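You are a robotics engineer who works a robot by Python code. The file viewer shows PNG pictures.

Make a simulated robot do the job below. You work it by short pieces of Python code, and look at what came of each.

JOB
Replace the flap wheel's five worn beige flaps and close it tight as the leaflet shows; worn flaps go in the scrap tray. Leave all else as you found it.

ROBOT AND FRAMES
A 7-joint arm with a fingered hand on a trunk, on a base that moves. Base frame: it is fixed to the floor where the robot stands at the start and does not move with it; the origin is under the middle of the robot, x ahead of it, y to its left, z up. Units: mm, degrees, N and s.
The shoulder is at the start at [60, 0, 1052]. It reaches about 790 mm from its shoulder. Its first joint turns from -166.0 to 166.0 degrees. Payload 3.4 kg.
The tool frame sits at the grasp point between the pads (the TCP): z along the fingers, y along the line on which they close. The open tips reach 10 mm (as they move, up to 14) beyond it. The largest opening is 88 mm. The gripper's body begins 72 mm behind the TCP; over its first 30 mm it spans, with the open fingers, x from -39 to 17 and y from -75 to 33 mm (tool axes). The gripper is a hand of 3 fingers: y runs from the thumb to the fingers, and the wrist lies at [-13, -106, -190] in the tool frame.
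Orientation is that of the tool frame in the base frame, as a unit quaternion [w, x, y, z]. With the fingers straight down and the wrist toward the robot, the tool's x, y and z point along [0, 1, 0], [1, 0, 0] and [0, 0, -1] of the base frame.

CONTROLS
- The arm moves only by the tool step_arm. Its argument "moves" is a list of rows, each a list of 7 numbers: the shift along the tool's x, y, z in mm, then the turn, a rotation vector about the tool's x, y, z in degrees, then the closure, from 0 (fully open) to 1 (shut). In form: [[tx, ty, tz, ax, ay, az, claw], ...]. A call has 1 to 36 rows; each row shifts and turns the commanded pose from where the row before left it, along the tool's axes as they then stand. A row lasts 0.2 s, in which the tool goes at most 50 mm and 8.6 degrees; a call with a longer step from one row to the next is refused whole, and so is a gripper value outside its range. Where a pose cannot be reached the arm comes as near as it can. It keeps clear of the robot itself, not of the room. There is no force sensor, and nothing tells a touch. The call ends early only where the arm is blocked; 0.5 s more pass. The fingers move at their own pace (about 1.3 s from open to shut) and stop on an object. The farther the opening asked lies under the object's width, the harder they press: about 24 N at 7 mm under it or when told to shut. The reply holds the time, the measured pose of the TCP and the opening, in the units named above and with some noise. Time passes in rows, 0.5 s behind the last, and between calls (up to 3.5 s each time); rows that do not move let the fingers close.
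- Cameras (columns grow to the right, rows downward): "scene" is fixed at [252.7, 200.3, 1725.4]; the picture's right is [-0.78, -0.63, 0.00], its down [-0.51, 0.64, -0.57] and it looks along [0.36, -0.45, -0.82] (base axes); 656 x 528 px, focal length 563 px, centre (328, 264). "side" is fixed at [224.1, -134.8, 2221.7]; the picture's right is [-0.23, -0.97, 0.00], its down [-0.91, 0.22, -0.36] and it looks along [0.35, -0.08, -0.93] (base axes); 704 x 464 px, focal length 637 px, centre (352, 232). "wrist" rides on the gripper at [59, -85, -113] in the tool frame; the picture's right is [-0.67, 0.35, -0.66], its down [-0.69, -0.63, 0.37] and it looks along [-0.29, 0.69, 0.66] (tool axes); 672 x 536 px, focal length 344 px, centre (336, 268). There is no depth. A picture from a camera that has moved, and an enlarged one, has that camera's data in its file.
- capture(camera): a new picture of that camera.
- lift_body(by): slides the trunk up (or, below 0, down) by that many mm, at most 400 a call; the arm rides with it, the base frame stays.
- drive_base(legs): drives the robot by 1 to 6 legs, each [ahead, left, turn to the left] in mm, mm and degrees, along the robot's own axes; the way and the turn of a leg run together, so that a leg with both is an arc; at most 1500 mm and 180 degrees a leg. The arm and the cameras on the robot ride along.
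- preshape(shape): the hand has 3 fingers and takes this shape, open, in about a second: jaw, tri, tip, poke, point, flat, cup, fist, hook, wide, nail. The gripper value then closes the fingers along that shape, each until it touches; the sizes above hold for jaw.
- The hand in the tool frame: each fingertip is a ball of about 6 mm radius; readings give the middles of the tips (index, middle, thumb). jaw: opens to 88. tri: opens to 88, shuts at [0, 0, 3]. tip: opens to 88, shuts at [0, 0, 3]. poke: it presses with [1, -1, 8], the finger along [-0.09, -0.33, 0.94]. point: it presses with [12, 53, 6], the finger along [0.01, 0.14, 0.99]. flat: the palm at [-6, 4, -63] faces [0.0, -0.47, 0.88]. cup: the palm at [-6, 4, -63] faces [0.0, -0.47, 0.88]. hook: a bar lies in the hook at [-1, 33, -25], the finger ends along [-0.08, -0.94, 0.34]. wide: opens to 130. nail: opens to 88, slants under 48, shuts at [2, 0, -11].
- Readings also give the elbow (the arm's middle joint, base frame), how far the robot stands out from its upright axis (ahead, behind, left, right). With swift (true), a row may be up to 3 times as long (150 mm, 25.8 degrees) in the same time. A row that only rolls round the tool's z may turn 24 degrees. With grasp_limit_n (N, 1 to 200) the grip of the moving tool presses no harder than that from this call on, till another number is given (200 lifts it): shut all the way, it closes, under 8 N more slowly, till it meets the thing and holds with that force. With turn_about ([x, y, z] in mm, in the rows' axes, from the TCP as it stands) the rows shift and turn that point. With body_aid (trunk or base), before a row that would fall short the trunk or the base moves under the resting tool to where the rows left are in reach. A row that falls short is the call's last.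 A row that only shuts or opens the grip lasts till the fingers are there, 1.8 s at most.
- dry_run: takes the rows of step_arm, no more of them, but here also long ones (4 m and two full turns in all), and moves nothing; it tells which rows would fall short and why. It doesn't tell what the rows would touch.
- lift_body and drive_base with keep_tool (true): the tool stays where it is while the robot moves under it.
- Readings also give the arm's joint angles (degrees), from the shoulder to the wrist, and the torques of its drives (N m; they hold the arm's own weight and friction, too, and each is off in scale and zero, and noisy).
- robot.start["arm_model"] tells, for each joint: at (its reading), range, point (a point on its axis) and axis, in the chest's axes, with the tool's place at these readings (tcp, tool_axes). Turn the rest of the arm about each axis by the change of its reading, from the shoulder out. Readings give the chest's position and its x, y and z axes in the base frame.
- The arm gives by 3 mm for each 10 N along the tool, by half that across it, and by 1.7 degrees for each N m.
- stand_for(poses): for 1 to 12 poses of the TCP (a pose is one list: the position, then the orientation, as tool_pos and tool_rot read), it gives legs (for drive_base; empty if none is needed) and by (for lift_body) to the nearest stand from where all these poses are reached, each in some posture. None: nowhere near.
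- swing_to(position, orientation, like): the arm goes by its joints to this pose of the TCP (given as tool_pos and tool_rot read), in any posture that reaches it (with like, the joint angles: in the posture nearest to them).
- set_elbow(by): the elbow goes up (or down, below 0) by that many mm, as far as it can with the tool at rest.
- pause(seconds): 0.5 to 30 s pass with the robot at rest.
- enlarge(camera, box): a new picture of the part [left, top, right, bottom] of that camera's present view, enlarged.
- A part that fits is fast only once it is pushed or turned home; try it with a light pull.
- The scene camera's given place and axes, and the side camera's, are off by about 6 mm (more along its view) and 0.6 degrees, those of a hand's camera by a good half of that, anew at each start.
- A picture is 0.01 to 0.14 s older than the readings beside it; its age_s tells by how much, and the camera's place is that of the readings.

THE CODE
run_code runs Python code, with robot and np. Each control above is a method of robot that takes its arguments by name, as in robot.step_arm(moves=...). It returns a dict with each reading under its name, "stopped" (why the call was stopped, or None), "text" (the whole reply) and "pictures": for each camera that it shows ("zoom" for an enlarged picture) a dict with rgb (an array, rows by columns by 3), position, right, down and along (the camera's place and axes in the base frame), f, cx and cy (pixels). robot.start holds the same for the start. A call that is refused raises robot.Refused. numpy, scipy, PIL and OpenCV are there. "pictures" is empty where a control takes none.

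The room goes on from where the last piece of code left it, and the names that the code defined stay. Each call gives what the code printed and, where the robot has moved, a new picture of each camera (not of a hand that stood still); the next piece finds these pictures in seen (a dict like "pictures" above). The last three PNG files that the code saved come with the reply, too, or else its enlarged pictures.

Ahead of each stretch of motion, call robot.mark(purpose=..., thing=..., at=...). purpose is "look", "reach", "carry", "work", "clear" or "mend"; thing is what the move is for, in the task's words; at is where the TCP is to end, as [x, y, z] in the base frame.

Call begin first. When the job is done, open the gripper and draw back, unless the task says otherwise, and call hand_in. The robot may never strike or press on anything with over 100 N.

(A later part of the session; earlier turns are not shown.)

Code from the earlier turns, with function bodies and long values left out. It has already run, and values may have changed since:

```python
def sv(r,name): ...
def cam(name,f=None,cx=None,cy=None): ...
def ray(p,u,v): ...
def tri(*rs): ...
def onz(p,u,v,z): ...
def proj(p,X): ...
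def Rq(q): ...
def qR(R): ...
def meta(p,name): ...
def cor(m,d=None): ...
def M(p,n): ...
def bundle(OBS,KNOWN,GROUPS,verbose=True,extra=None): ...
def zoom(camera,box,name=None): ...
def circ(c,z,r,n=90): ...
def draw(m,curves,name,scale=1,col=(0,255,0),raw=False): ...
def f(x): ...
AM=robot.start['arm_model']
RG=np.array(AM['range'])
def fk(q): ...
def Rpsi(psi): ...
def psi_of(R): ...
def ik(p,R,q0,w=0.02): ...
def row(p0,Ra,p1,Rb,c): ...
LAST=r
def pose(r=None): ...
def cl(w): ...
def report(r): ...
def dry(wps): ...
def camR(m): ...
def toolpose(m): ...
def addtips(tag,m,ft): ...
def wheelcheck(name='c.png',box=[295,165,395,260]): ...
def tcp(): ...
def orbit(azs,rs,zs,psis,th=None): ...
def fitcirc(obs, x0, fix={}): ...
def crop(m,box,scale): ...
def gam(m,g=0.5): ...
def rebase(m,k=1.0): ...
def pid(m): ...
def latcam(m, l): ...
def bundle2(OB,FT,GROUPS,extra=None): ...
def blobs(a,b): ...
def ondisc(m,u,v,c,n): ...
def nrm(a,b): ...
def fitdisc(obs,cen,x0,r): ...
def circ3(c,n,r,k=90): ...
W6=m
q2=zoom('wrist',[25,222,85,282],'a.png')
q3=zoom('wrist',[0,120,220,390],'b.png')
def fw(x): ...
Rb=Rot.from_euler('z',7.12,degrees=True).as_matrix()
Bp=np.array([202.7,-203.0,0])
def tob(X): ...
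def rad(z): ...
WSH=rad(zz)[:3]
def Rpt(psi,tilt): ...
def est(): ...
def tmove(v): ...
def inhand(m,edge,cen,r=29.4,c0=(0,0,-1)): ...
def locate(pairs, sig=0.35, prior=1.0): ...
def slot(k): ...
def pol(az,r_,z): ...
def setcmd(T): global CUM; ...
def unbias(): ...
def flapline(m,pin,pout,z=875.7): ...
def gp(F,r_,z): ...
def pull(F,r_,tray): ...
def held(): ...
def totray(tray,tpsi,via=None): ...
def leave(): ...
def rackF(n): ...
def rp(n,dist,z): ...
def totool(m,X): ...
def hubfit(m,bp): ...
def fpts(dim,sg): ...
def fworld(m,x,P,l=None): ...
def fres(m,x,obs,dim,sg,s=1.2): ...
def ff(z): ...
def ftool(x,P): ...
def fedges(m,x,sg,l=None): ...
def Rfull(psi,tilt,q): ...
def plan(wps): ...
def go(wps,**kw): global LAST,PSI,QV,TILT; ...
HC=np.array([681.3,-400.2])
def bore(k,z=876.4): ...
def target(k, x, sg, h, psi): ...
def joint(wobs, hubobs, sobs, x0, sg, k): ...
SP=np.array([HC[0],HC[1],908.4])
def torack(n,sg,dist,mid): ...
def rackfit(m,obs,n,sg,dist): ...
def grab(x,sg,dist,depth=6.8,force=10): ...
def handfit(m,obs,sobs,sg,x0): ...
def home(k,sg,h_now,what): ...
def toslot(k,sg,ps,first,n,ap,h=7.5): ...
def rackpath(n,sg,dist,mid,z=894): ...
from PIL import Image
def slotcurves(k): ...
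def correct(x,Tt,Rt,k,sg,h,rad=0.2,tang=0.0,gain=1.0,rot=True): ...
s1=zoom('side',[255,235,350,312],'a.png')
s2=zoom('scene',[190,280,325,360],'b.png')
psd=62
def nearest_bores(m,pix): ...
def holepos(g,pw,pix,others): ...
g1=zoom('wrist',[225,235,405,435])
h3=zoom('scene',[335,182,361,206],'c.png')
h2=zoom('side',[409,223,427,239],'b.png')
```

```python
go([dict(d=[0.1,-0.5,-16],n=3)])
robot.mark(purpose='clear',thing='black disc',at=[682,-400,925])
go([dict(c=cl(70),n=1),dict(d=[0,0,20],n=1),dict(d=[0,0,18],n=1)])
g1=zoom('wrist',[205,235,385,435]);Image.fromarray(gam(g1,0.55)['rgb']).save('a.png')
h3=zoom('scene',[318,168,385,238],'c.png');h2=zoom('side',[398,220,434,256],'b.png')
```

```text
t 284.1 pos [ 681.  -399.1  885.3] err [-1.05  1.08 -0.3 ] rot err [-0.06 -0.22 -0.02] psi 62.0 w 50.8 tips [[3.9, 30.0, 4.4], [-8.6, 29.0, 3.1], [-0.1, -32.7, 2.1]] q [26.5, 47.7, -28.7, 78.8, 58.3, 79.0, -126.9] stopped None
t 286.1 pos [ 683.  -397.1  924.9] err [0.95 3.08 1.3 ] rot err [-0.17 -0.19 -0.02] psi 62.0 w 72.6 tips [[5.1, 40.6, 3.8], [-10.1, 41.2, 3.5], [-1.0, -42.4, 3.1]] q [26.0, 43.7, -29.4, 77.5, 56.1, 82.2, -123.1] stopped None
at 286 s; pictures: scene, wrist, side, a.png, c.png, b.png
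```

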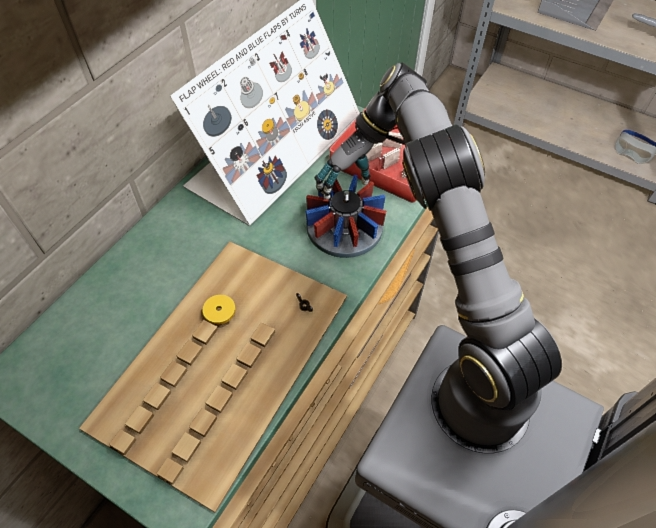

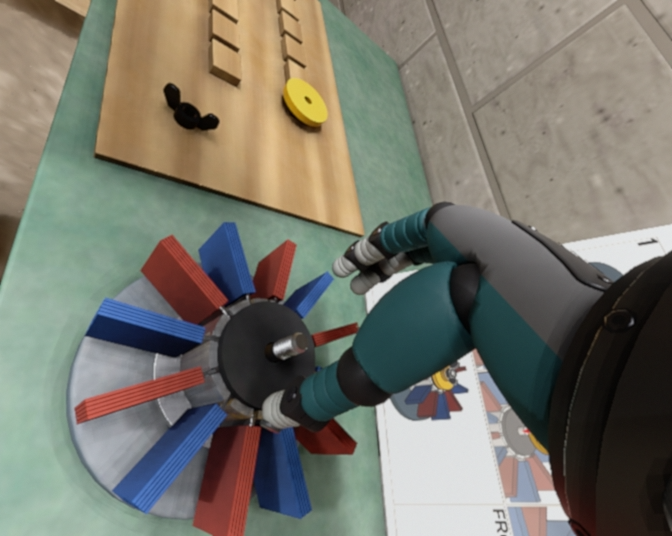

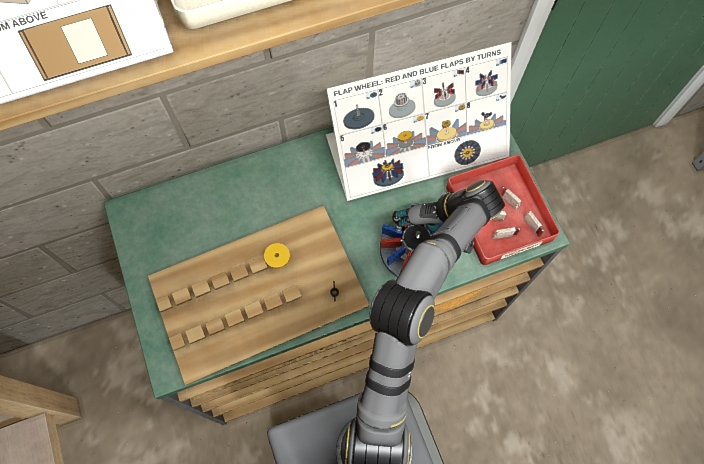

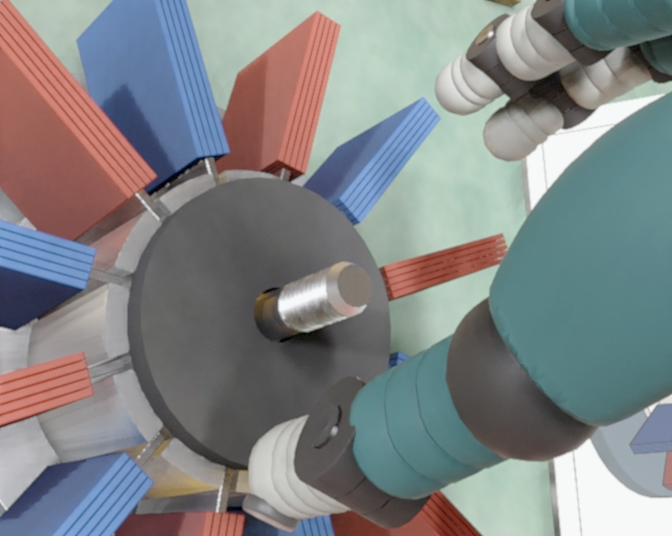

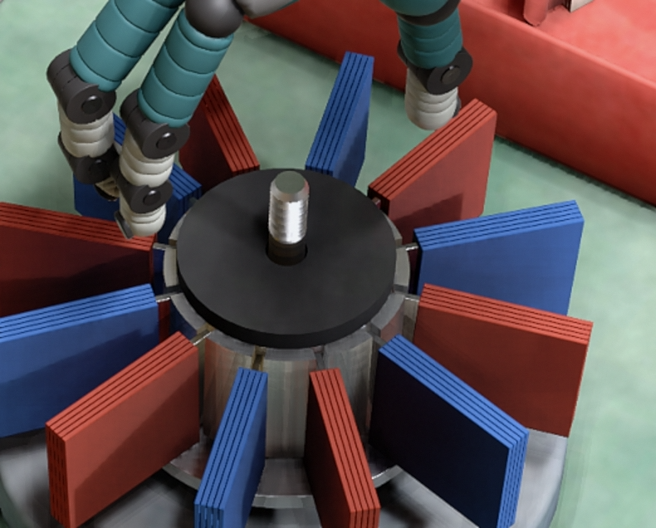

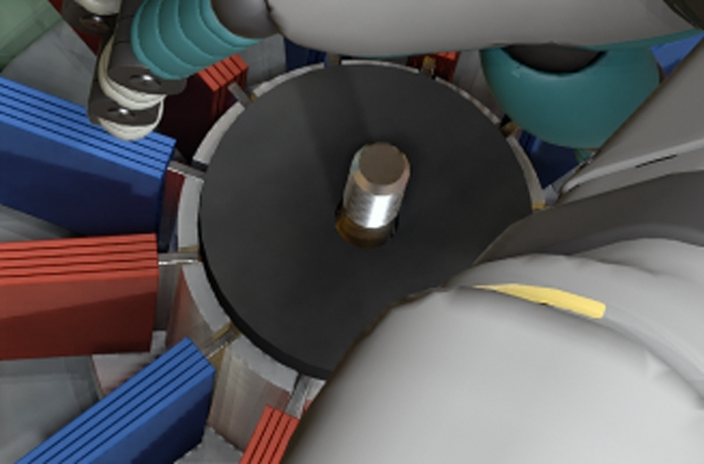

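```python
COV=np.array([731.2,-85.5,829.2]);tp=COV-Rpsi(10)@[-1.0,-0.5,0];unbias()
robot.mark(purpose='reach',thing='yellow cover',at=[float(tp[0]),float(tp[1]),828.])
w=[dict(d=[2,16,12],psi=58,n=1),dict(p=[698,-300,932],psi=44,n=2),dict(p=tp+[-4,-28,58],psi=12,c=cl(76),n=5),dict(p=tp+[0,0,32],psi=10,n=1),dict(p=tp+[0,0,17],n=2)]
dry(w);go(w);tcp()
g1=zoom('wrist',[205,235,405,435],'a.png');h3=zoom('scene',[185,270,265,340],'c.png')
```

```text
11 every row is in reach
fingertips at the last pose, as now bent (base frame): [[770.0, -72.0, 842.0], [772.0, -87.0, 843.0], [689.0, -92.0, 843.0]]
t 288.9 pos [728.7 -84.5 844.1] err [-2.82 -0.07 -2.1 ] rot err [-0.09  0.07 -0.02] psi 10.0 w 77.1 tips [[5.4, 43.5, 4.4], [-10.0, 44.9, 2.7], [0.1, -43.7, 2.8]] q [-19.5, 30.7, -16.0, 113.1, 86.9, 4.7, -79.8] stopped None
cam tcp [729.94 -84.05 844.61] err [-1.58  0.38 -1.59] psi 10.0 tilt [-0.   -0.15]
at 289 s; pictures: scene, wrist, side, a.png, c.png
```

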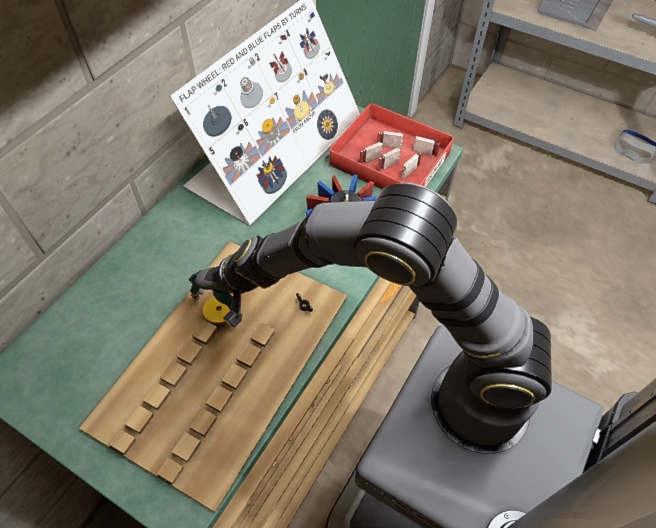

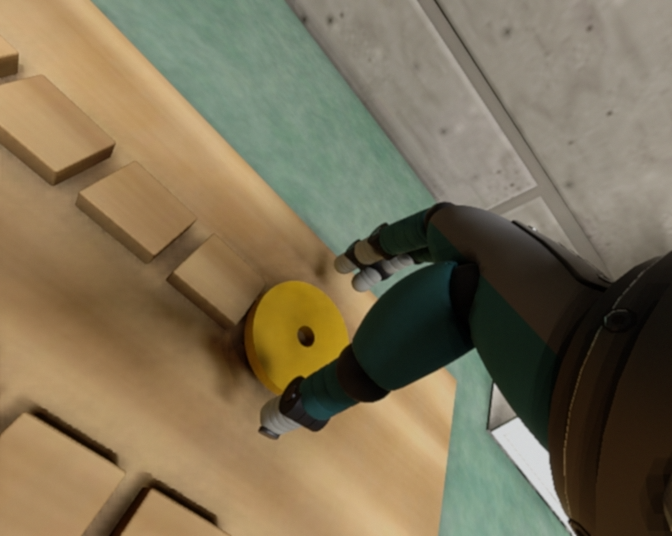

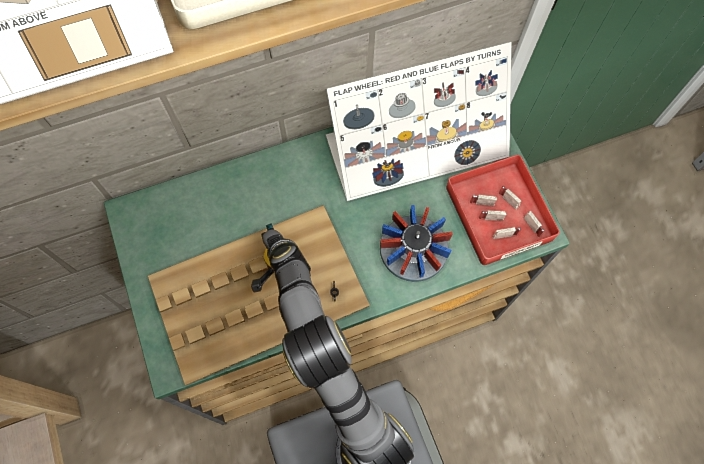

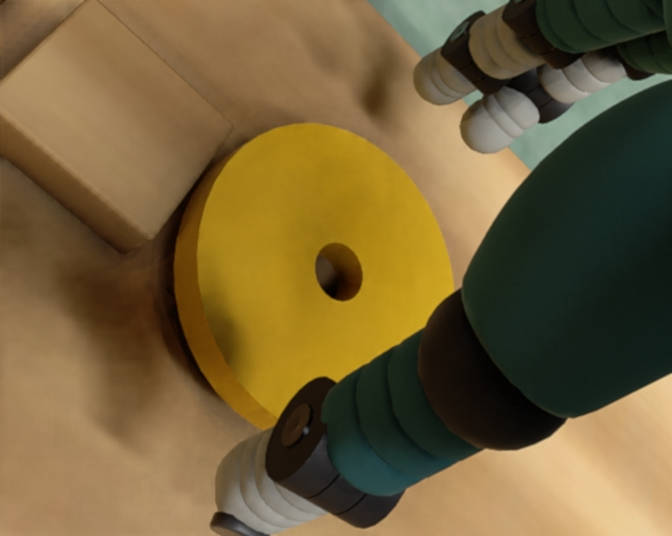

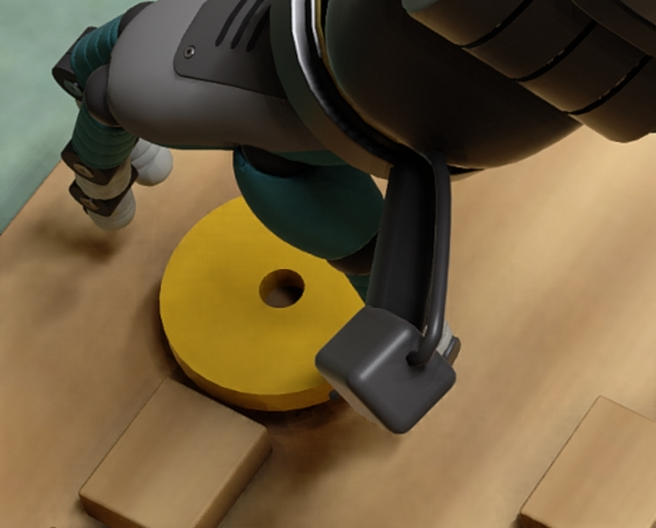

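```python
inhand(g1,[(312,123),(197,255),(454,280),(400,165),(220,348),(235,152),(275,414),(440,220)],(339,272),r=29.4,c0=(-1,0,16))
X,e_=tri(ray(cor(s1),198,122),ray(cor(s2),140,206),ray(cor(g1),339,272));ct=totool(g1,X);print(X,e_,ct)
go([dict(d=tmove([ct[0]+1.0,ct[1]+0.8,17.6]),c=cl(69),n=3),dict(n=1),dict(c=1.0,n=1)],grasp_limit_n=5);tcp()
g1=zoom('wrist',[225,235,405,435],'a.png');h3=zoom('scene',[185,270,265,340],'c.png')
```

```text
in hand [-1.15  0.85 16.52] [ 0.01 -0.01 -1.  ] 0.47
[731.59 -85.54 827.57] [0.23, 0.54, 0.47] [-1.71  1.37 17.04]
t 291.6 pos [731.7 -83.  828.6] err [-2.08  1.75  0.  ] rot err [-0.16 -0.01 -0.02] psi 10.0 w 50.5 tips [[5.4, 30.0, 3.5], [-8.9, 31.8, 3.0], [0.3, -33.4, 2.4]] q [-24.0, 34.5, -21.1, 112.3, 107.2, 7.7, -97.5] stopped None
cam tcp [731.98 -82.14 828.62] err [-1.8   2.61  0.02] psi 10.04 tilt [ 0.1  -0.08]
at 292 s; pictures: scene, wrist, side, a.png, c.png
```

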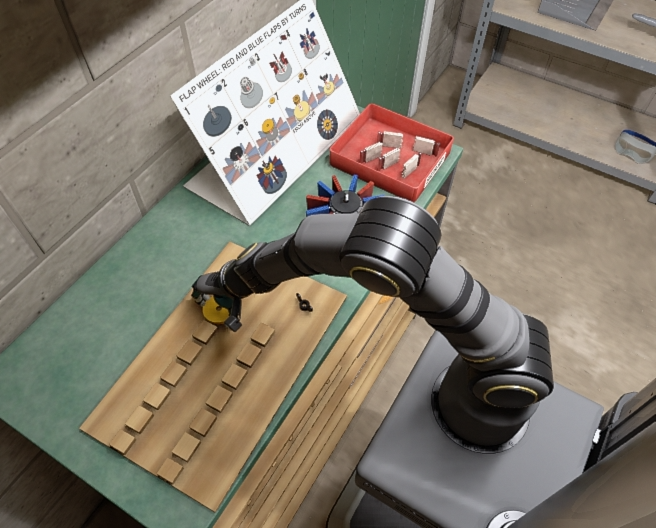

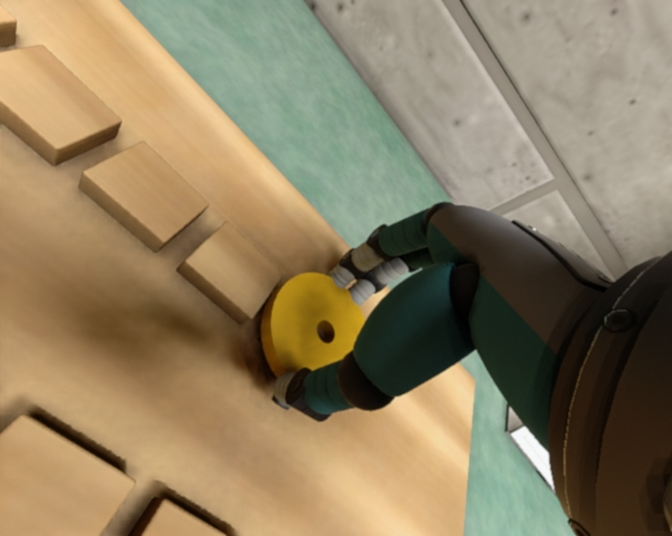

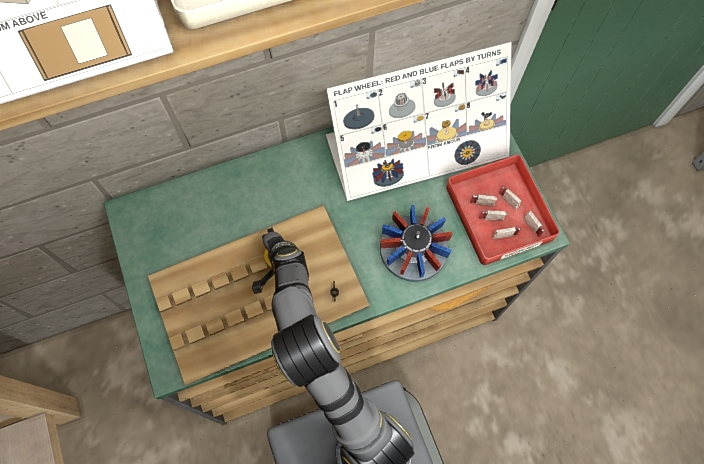

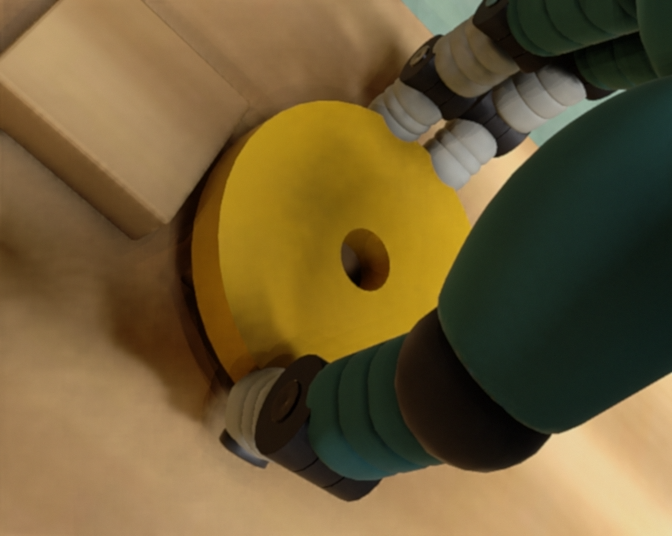

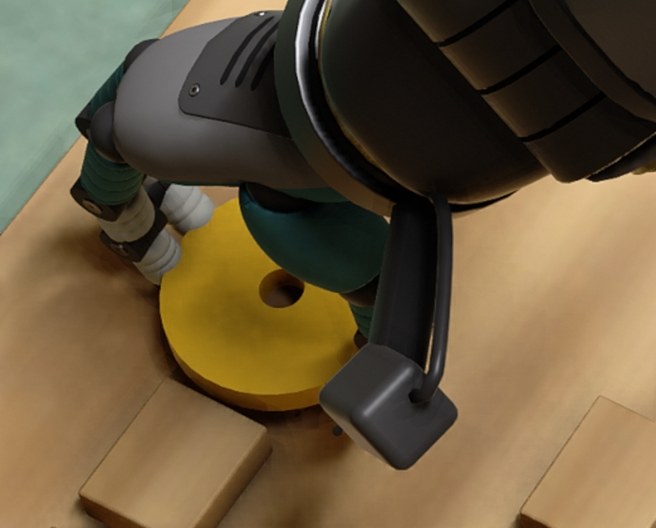

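```python
inhand(g1,[(330,100),(218,225),(240,150),(280,112),(229,300),(250,357),(465,215),(420,143),(378,112)],(365,260),r=29.4,c0=(-1,0,0))
X,e_=tri(ray(cor(s1),198,122),ray(cor(s2),140,206),ray(cor(g1),365,260));ct=totool(g1,X);print(X,e_,ct)
X,e_=tri(ray(cor(h3),282,289),ray(cor(g1),365,260));ct=totool(g1,X);print(X,e_,ct)
T,R=toolpose(g1)
draw(g1,[T+R@np.array(f_) for f_ in LAST['fingertips']],'a.png')
```

```text
in hand [-0.93 -2.3  -0.93] [-0.02 -0.   -1.  ] 0.36
[732.03 -85.28 827.06] [0.21, 0.81, 0.78] [-3.09 -0.5   1.57]
[731.9  -85.16 827.01] [0.67, 0.67] [-2.95 -0.61  1.61]
at 292 s; pictures: a.png
```

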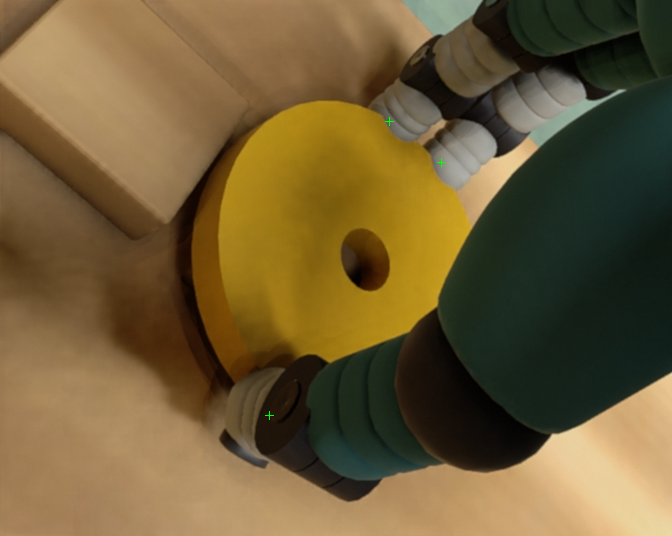

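```python
robot.mark(purpose='carry',thing='yellow cover',at=[681,-400,890])
go([dict(d=[0,0,16],n=2)]);tcp()
g1=zoom('wrist',[225,235,405,435],'a.png')
```

```text
t 292.6 pos [731.9 -82.4 843.7] err [-1.88  2.35 -0.9 ] rot err [-0.15 -0.18  0.14] psi 10.0 w 50.6 tips [[4.4, 30.9, 2.7], [-8.9, 31.8, 3.0], [-0.8, -33.7, 3.1]] q [-18.3, 31.1, -14.7, 112.6, 90.3, 4.3, -83.6] stopped None
cam tcp [732.32 -82.7  843.36] err [-1.46  2.04 -1.24] psi 10.08 tilt [ 0.26 -0.05]
at 293 s; pictures: scene, wrist, side, a.png
```

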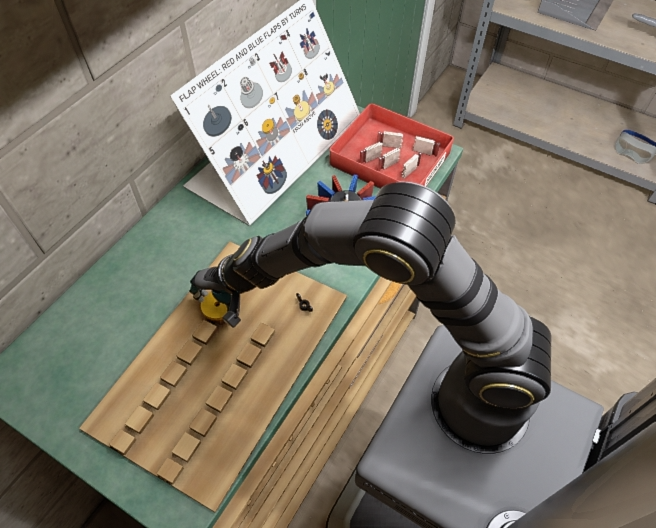

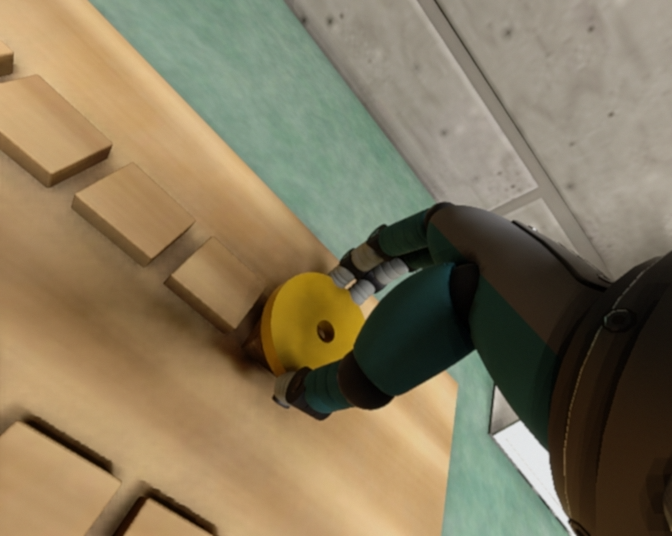

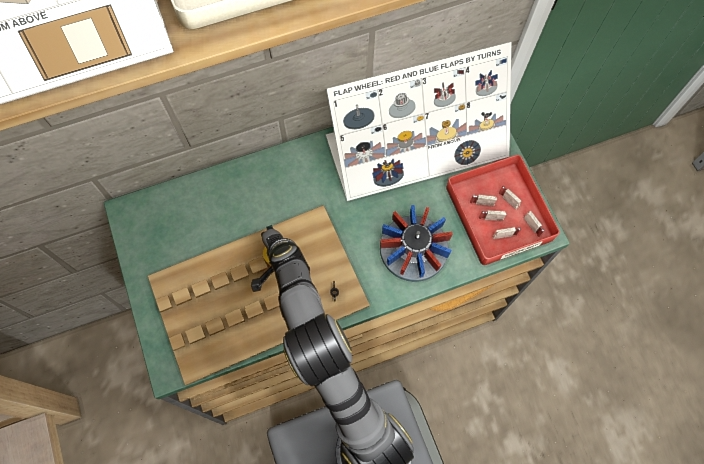

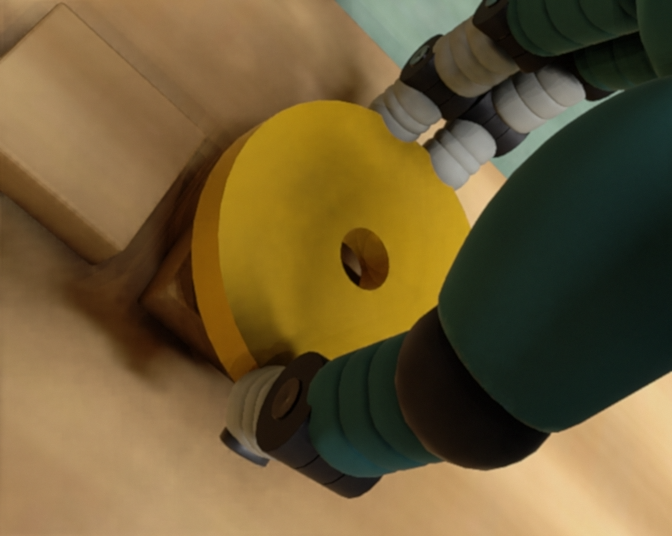

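```python
tp=np.array([681.5,-399.5,920.0]);unbias()
w=[dict(d=[0,-12,30],psi=14,n=1),dict(p=[718,-175,915],psi=28,n=2),dict(p=tp+[6,45,18],psi=psd-4,n=4),dict(p=tp+[0,8,15],psi=psd,n=1),dict(p=tp+[0,0,10],n=1),dict(p=tp,n=2)]
dry(w);go(w);tcp()
g1=zoom('wrist',[225,235,405,435],'a.png')
h3=zoom('scene',[335,178,361,202],'c.png');h2=zoom('side',[409,223,427,239],'b.png');print(proj(cor(h2),SP),proj(cor(h2),SP+[0,0,12]),proj(cor(h3),SP+[0,0,12]))
```

```text
11 every row is in reach
fingertips at the last pose, as now bent (base frame): [[690.0, -370.0, 917.0], [703.0, -376.0, 917.0], [665.0, -429.0, 917.0]]
t 295.3 pos [ 678.9 -400.   920.7] err [-2.6 -0.5  0.7] rot err [ 0.    0.   -0.02] psi 62.0 w 50.4 tips [[4.4, 30.9, 2.7], [-8.9, 31.8, 3.0], [-0.1, -31.7, 2.5]] q [30.3, 42.8, -23.3, 77.4, 52.2, 80.3, -122.1] stopped None
cam tcp [ 681.11 -399.1   920.33] err [-0.39  0.4   0.33] psi 62.15 tilt [-0.08 -0.05]
[355.78 261.86] [364.58 230.3 ] [306.34 232.65]
at 295 s; pictures: scene, wrist, side, a.png, c.png, b.png
```

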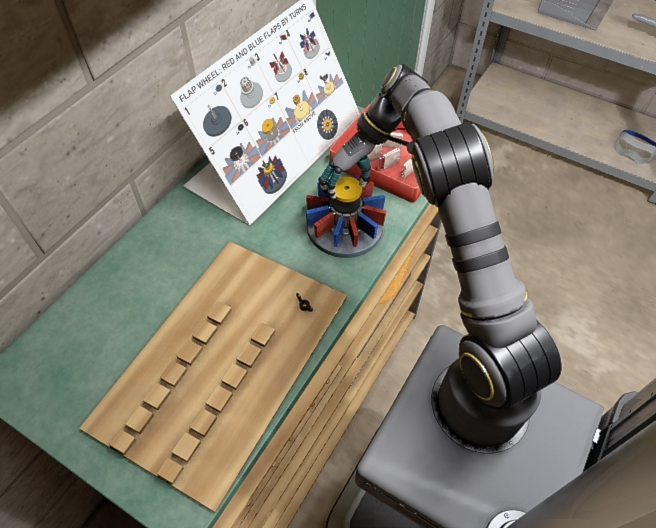

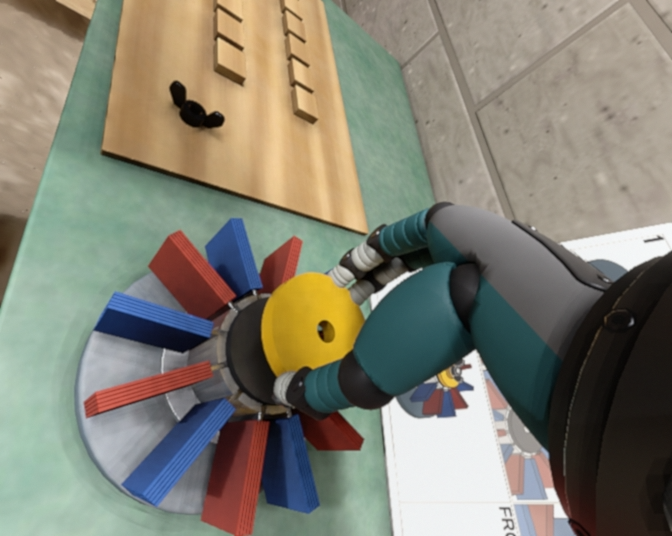

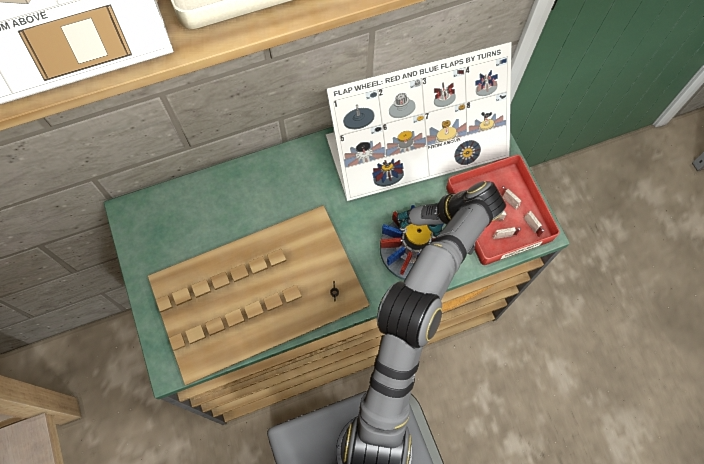

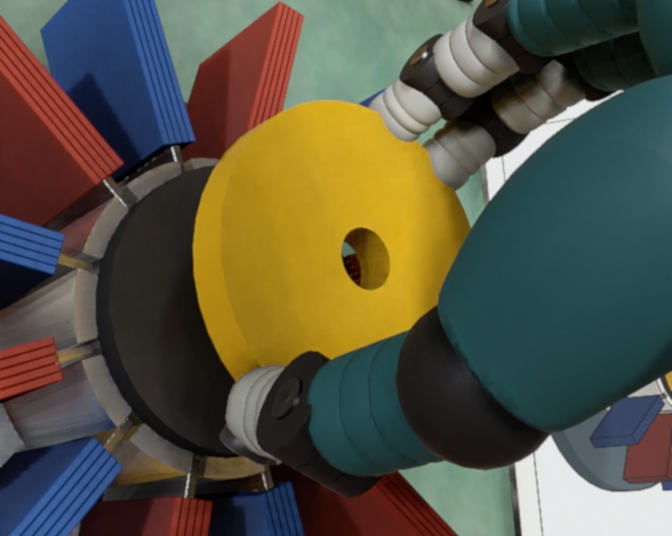

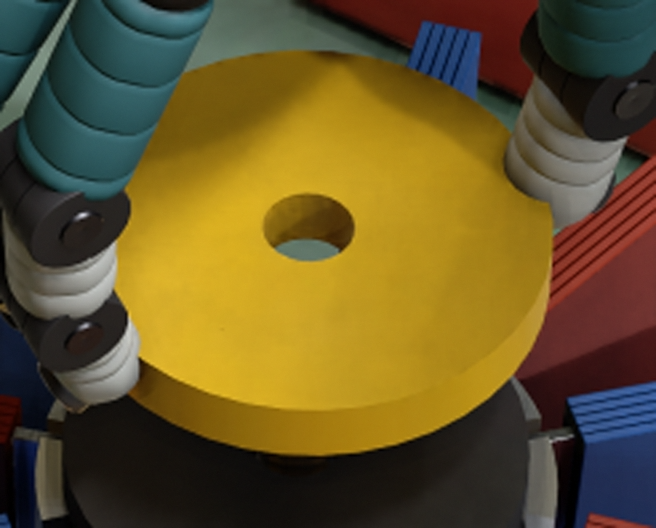

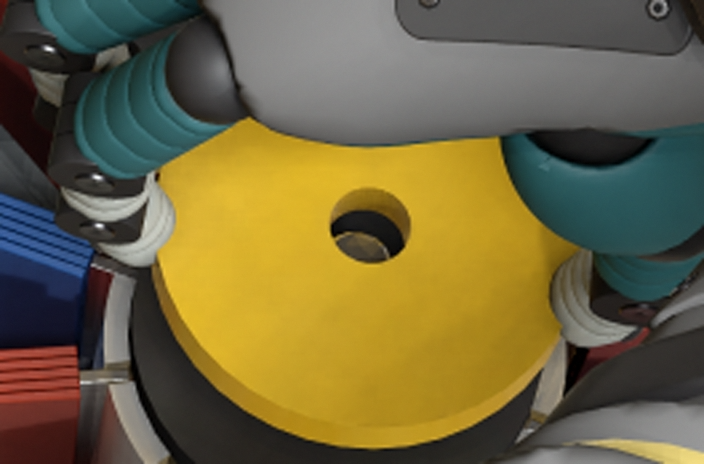

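```python
X,e_=tri(ray(cor(h2),370,225),ray(cor(h3),309,227));print(X,e_)
X2,e_=tri(ray(cor(h2),370,225),ray(cor(h3),309,227),ray(cor(g1),365,259));print(X2,e_)
Xm=0.5*(X+X2);off=SP[:2]-Xm[:2];print(off)
assert np.linalg.norm(off)<1.6
go([dict(d=[off[0],off[1]-0.2,-3.5],n=1),dict(d=[0,0,-10.5],n=3)]);tcp()
g1=zoom('wrist',[225,235,405,435],'a.png')
h3=zoom('scene',[335,182,361,206],'c.png');h2=zoom('side',[409,223,427,239],'b.png')
```

```text
[ 681.78 -401.18  920.31] [0.12, 0.12]
[ 681.71 -401.12  920.35] [0.18, 0.08, 0.12]
[-0.45  0.95]
t 296.5 pos [ 681. -398.  907.] err [-0.05  0.75  1.  ] rot err [ 0.    0.   -0.02] psi 62.0 w 50.4 tips [[5.1, 30.2, 3.1], [-8.9, 31.8, 3.0], [-0.1, -31.7, 2.5]] q [29.0, 44.3, -24.8, 78.3, 54.0, 79.3, -123.8] stopped None
cam tcp [ 681.07 -397.53  905.35] err [ 0.02  1.22 -0.65] psi 62.14 tilt [-0.   -0.06]
at 297 s; pictures: scene, wrist, side, a.png, c.png, b.png
```

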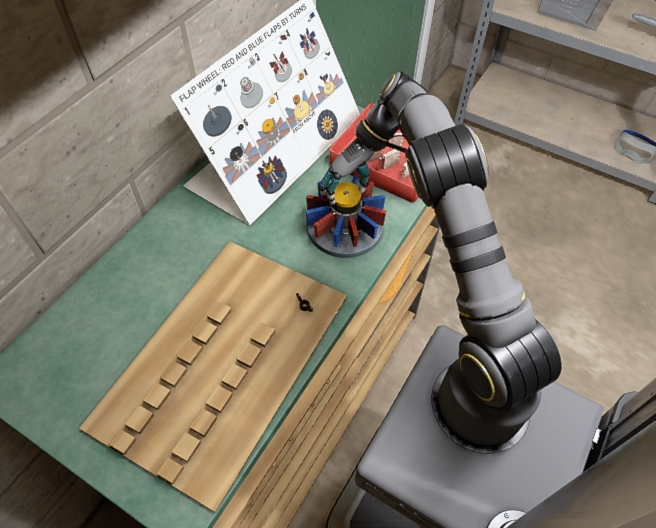

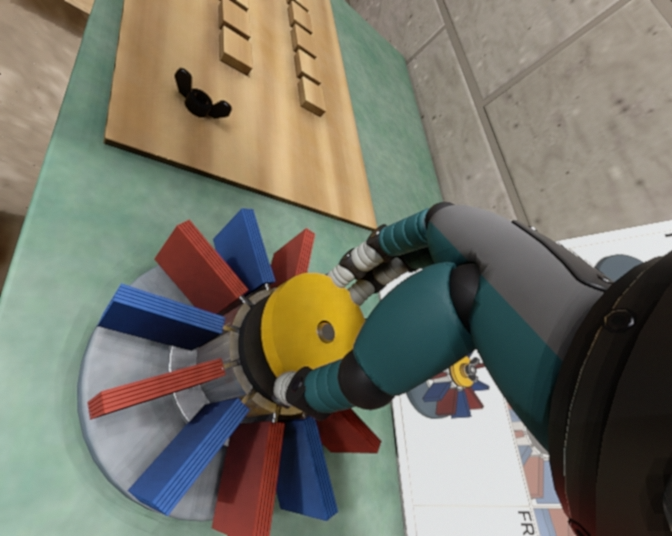

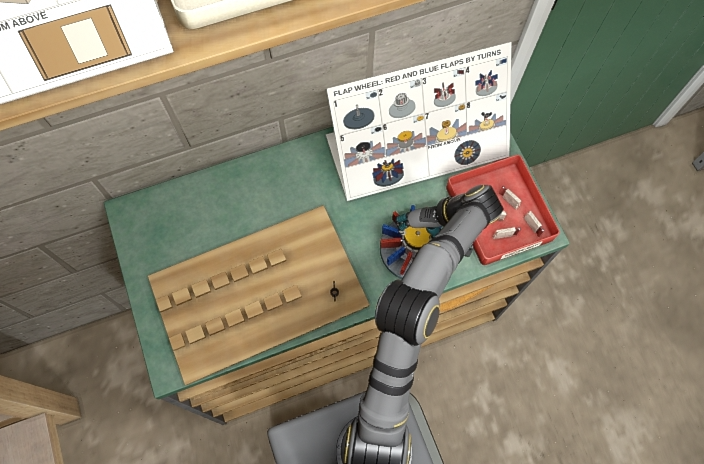

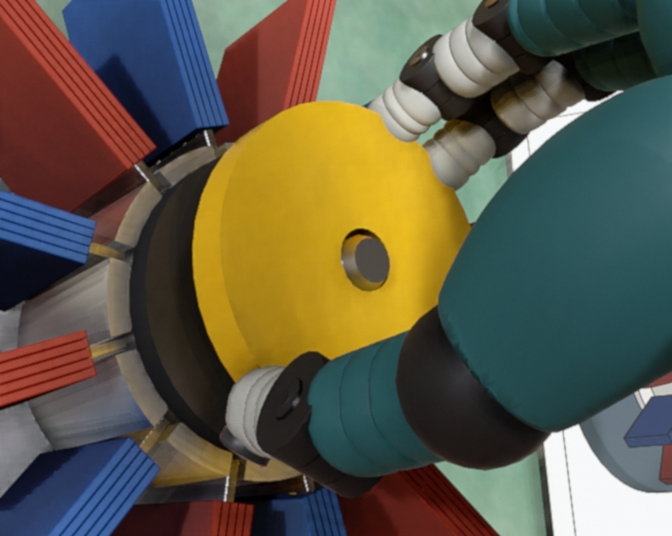

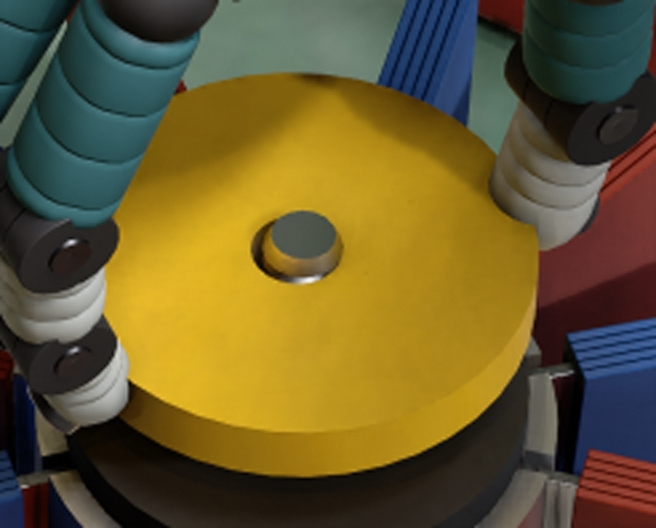

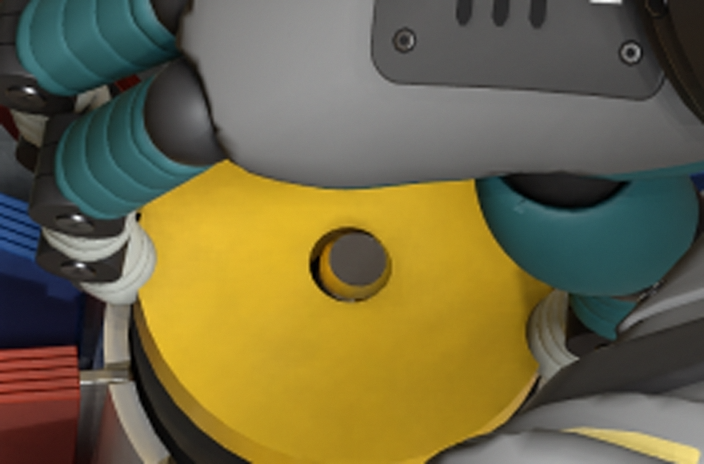

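```python
go([dict(d=[0.0,-0.8,-15.6],n=3)])
robot.mark(purpose='clear',thing='yellow cover',at=[681,-400,930])
go([dict(c=cl(70),n=1),dict(d=[0,0,20],n=1),dict(d=[0,0,20],n=1)])
h3=zoom('scene',[318,168,385,238],'c.png')
for k_ in ['joint angles','elbow','trunk travel left (down, up)','robot x, y, heading','stands out','chest position','chest axes']: print(k_,LAST[k_])
print(WSH)
for nm in ('scene','side'): 
    p=robot.capture(camera=nm)['pictures'][nm];print(nm,proj(cor(meta(p,nm)),[288,-244,270]))
```

```text
t 297.6 pos [ 678.3 -398.3  892. ] err [-2.75  1.25  1.6 ] rot err [ 0.    0.   -0.02] psi 62.0 w 50.8 tips [[4.9, 30.4, 4.0], [-9.2, 30.3, 4.4], [0.5, -32.5, 2.6]] q [29.4, 45.7, -24.1, 78.9, 54.5, 77.8, -125.2] stopped None
t 299.6 pos [ 679.3 -397.5  933. ] err [-1.75  2.05  2.6 ] rot err [-0.11  0.03  0.23] psi 62.0 w 71.4 tips [[5.2, 40.3, 3.9], [-9.2, 40.9, 3.9], [0.0, -42.9, 2.7]] q [29.1, 41.6, -24.8, 77.4, 52.4, 81.6, -121.3] stopped None
joint angles [29.1, 41.6, -24.8, 77.4, 52.4, 81.6, -121.3]
elbow [439.0, -279.6, 1224.5]
trunk travel left (down, up) [-525.0, 65.0]
robot x, y, heading [202.7, -203.0, 7.0]
stands out [497.0, 279.0, 276.0, 402.0]
chest position [202.1, -202.4, 1051.6]
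chest axes [[0.9923, 0.1241, 0.0002], [-0.1241, 0.9923, 0.0], [-0.0002, -0.0001, 1.0]]
[ 288.32 -243.96  269.59]
scene [424.13 474.94]
side [380.83 446.92]
at 300 s; pictures: scene, wrist, side, c.png
```

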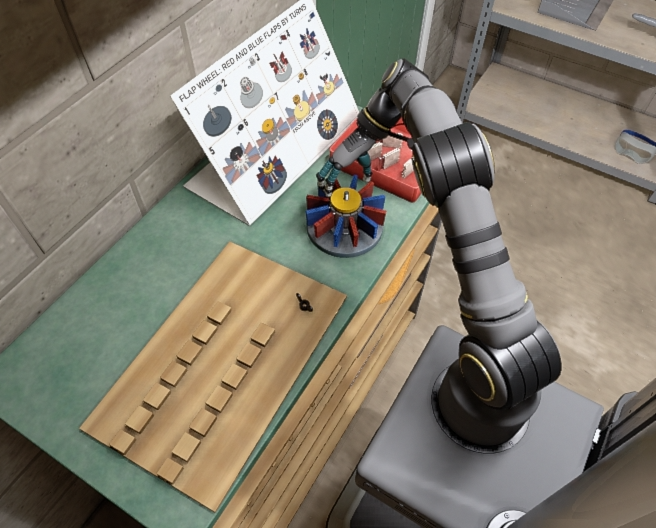

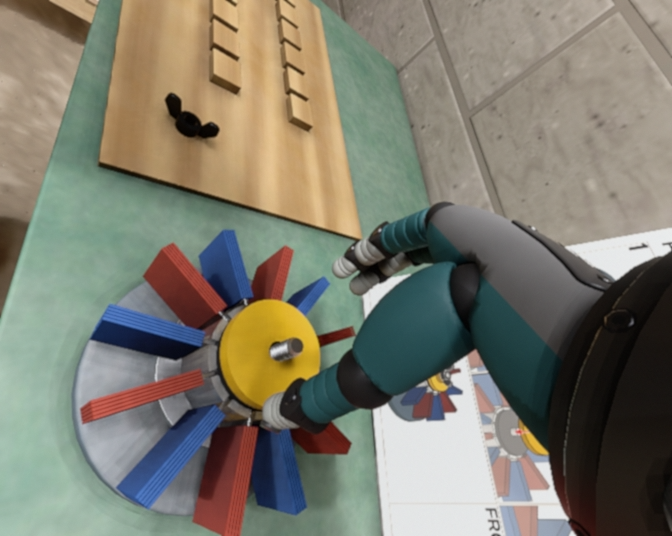

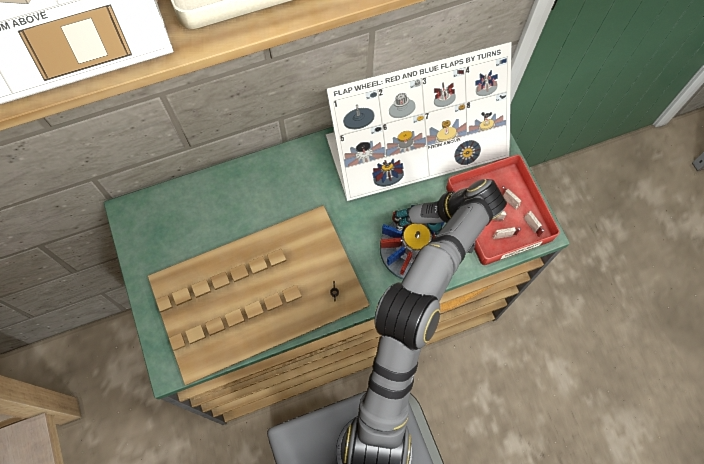

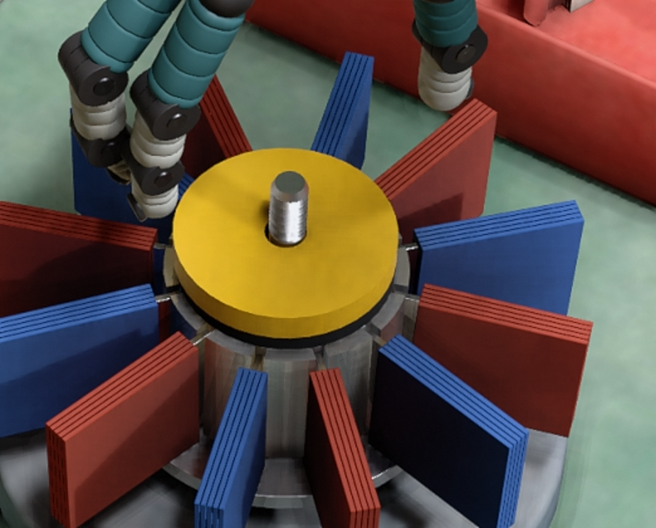

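```python
for nm,v in list(globals().items()):
    if isinstance(v,dict) and 'rgb' in v and 'position' in v and v.get('name')=='wrist':
        p=proj(cor(v),WSH);dz=(WSH-v['position'])@v['along']
        if dz>0 and 0<p[0]<672 and 0<p[1]<536: print(nm,np.round(v['position']),round(v['f']),np.round(p))
print(AM)
print(robot.start['text'] if 'text' in robot.start else robot.start.keys())
```

```text
q1 [ 560. -478. 1077.] 461 [ 74. 338.]
q2 [ 560. -478. 1077.] 3071 [336. 268.]
q3 [ 560. -478. 1077.] 682 [109. 262.]
W6 [ 560. -478. 1077.] 344 [ 55. 252.]
{'at': [56.26, 4.92, 1.28, 106.35, 38.41, 52.27, -74.67], 'range': [[-164.0, 164.0], [-84.0, 118.0], [-147.0, 147.0], [2.0, 147.0], [-164.0, 164.0], [-115.0, 115.0], [-172.0, 172.0]], 'point': [[60.5, -0.1, -153.2], [60.6, -0.1, 0.3], [64.4, -5.7, 78.1], [92.7, -46.7, 256.8], [153.0, -132.7, 252.6], [266.0, -293.8, 175.9], [308.1, -293.8, 119.9]], 'axis': [[-0.0006, 0.0001, -1.0], [0.8316, 0.5554, -0.0004], [0.0482, -0.0715, 0.9963], [0.819, 0.5738, 0.0015], [0.535, -0.7627, -0.3632], [0.7705, 0.2643, 0.58], [0.6014, 0.0, -0.799]], 'slides': [False, False, False, False, False, False, False], 'tcp': [371.8, -281.1, -14.0], 'tool_axes': [[0.0, 1.0, 0.0001], [1.0, 0.0, -0.0005], [-0.0005, 0.0001, -1.0]]}
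time: 0.0
tool_pos: [369.8, -280.5, 1038.8]
tool_rot: [0.0, 0.707, 0.707, 0.0]
grip_width: 87.6
shape: jaw
fingertips: [[4.5, 49.2, 2.3], [-8.7, 49.4, 3.2], [0.3, -49.9, 1.2]]
joint angles: [56.3, 4.9, 1.3, 106.4, 38.4, 52.3, -74.7]
joint torques: [0.15, -8.01, -0.46, -4.54, 0.25, -0.18, -0.01]
elbow: [93.8, -47.1, 1309.1]
trunk travel left (down, up): [-525.0, 65.0]
robot x, y, heading: [-1.8, -2.8, 0.3]
stands out: [435.0, 245.0, 238.0, 341.0]
chest position: [0.3, 0.2, 1051.0]
chest axes: [[1.0, 0.0, 0.0006], [0.0, 1.0, -0.0001], [-0.0006, 0.0001, 1.0]]
at 300 s; pictures: none, as the robot has not moved
```

```python
def fromb(X): return Rb@np.array(X,float)+Bp
print(Rb,Bp,tob(WSH))
Image.fromarray(gam(W6,0.7)['rgb']).save('a.png');Image.fromarray(gam(q3,0.7)['rgb']).save('b.png');Image.fromarray(gam(q2,0.7)['rgb']).save('c.png')
print(W6['right'],W6['down'],W6['along'])
```

```text
[[ 0.99 -0.12  0.  ]
 [ 0.12  0.99  0.  ]
 [ 0.    0.    1.  ]] [ 202.7 -203.     0. ] [ 79.88 -51.25 269.59]
[0.55 0.51 0.66] [ 0.83 -0.43 -0.36] [ 0.1   0.75 -0.66]
at 300 s; pictures: a.png, b.png, c.png
```

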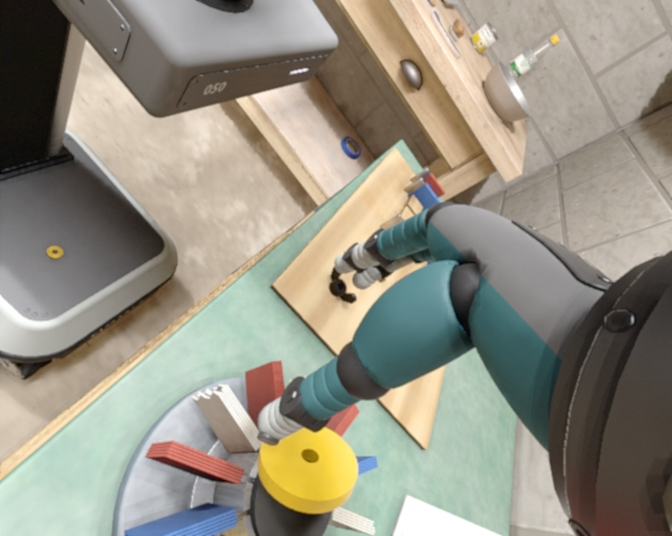

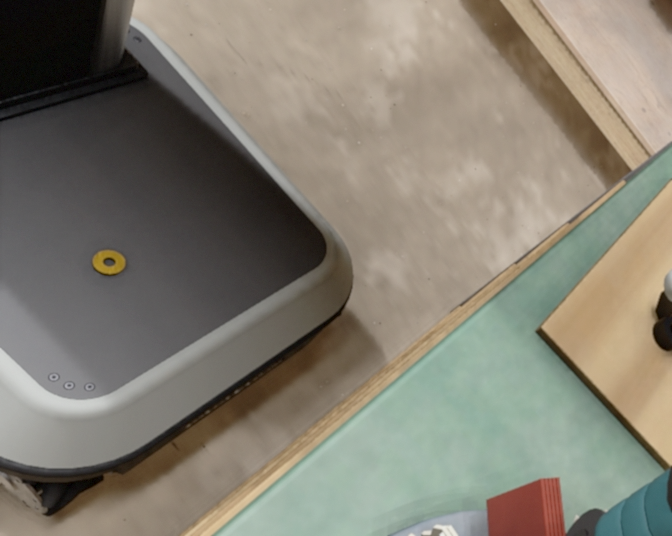

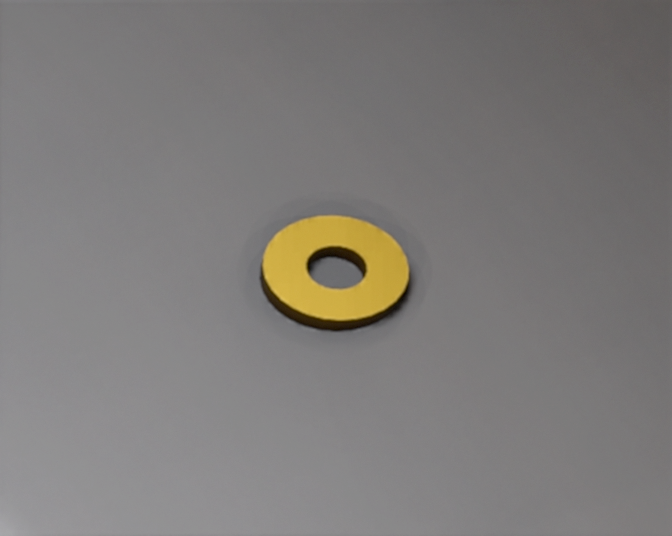

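```python
ps_=robot.capture(camera='side')['pictures']['side'];ms=meta(ps_,'side')
for p in [(160,398),(568,243),(380,316)]: X=onz(cor(ms),*p,803);print('bench edge',X,tob(X))
def Rrob(psi): return Rpsi(psi)
qn=np.array(LAST['joint angles'])
rng=np.random.default_rng(0)
for drop in (200,260):
  for psr in (60,75,90,105,120,135):
    p=np.array([80,-51,268-(1052-drop)]);sols=[]
    for t in range(24):
        q0=np.array([60,105,0,75,0,20,0])+rng.normal(0,1,7)*[20,5,15,10,90,25,110]
        q,e=ik(p,Rpsi(psr),q0,w=0.002)
        if e<0.5:
            mar=np.minimum(q-RG[:,0],RG[:,1]-q).min();sols.append((mar,q))
    sols.sort(key=lambda s:-s[0])
    sel=[s for s in sols if s[1][5]>0 and s[1][6]<0][:1]+[s for s in sols if s[1][5]<0][:1]
    for mar,q in sel: print(drop,psr,round(mar),np.round(q),'elbow',np.round(fk(q)[2][3]),'wrist',np.round(fk(q)[2][5]))
```

```text
bench edge [479.51 223.27 803.  ] [327.51 388.68 803.  ]
bench edge [ 611.03 -758.58  803.  ] [ 336.32 -601.91  803.  ]
bench edge [ 543.92 -283.01  803.  ] [ 328.67 -121.69  803.  ]
200 60 13 [ 117.  105.    8.  100.  -24.   13. -151.] elbow [ -44. -219. -101.] wrist [  38. -149. -394.]
200 60 14 [  97.  104.   -1.  100. -127.  -18.  -33.] elbow [  31. -243.  -96.] wrist [  38. -149. -394.]
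200 75 13 [ 104.  105.    7.   99.  -22.   14. -155.] elbow [   7. -238.  -98.] wrist [  65. -157. -394.]
200 75 14 [  77.  104.   -5.   99. -117.  -24.  -40.] elbow [ 111. -239.  -96.] wrist [  65. -157. -394.]
200 90 14 [  91.  104.    6.   99.  -21.   15. -158.] elbow [  61. -245.  -96.] wrist [  93. -157. -394.]
200 90 15 [  76.  103.   -1.   99. -145.  -17.  -23.] elbow [ 121. -238.  -94.] wrist [  93. -157. -394.]
200 105 14 [  81.  104.    6.   99.  -32.   17. -152.] elbow [ 103. -241.  -96.] wrist [ 120. -150. -394.]
200 105 14 [  61.  104.   -3.   99. -141.  -18.  -28.] elbow [ 176. -216.  -94.] wrist [ 120. -150. -394.]
200 120 14 [  67.  104.    4.   99.  -28.   16. -157.] elbow [ 159. -224.  -95.] wrist [ 144. -136. -394.]
200 120 14 [  45.  104.   -6.   99. -133.  -20.  -36.] elbow [ 230. -177.  -96.] wrist [ 144. -136. -394.]
200 135 13 [  66.  105.    8.   99.  -59.   23. -137.] elbow [ 165. -220.  -99.] wrist [ 164. -117. -394.]
200 135 13 [  30.  105.   -8.   99. -126.  -21.  -43.] elbow [ 268. -126. -100.] wrist [ 164. -117. -394.]
260 60 24 [ 122.   94.   11.  115.  -50.   13. -127.] elbow [ -72. -221.  -51.] wrist [  38. -149. -334.]
260 60 26 [  87.   92.   -5.  115. -103.  -25.  -51.] elbow [  72. -259.  -44.] wrist [  38. -149. -334.]
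260 75 25 [ 108.   93.    9.  114.  -42.   14. -136.] elbow [ -14. -248.  -46.] wrist [  65. -157. -334.]
260 75 27 [  89.   91.    0.  114. -137.  -14.  -29.] elbow [  65. -260.  -39.] wrist [  65. -157. -334.]
260 90 26 [  95.   92.    8.  114.  -40.   15. -141.] elbow [  43. -259.  -43.] wrist [  93. -157. -334.]
260 90 27 [  72.   91.   -3.  114. -129.  -17.  -37.] elbow [ 138. -248.  -39.] wrist [  93. -157. -334.]
260 105 26 [  82.   92.    7.  114.  -41.   15. -142.] elbow [  99. -257.  -41.] wrist [ 120. -150. -334.]
260 105 27 [  56.   91.   -6.  114. -124.  -19.  -43.] elbow [ 202. -218.  -40.] wrist [ 120. -150. -334.]
260 120 26 [  72.   92.    7.  114.  -49.   17. -138.] elbow [ 144. -246.  -41.] wrist [ 144. -136. -334.]
260 120 27 [  48.   91.   -5.  114. -135.  -16.  -37.] elbow [ 232. -195.  -40.] wrist [ 144. -136. -334.]
260 135 27 [  57.   91.    4.  114.  -45.   15. -143.] elbow [ 204. -217.  -41.] wrist [ 164. -117. -334.]
260 135 25 [ 67.  93.   9. 114. 113. -22.  52.] elbow [ 165. -237.  -46.] wrist [ 164. -117. -334.]
at 300 s; pictures: none, as the robot has not moved
```

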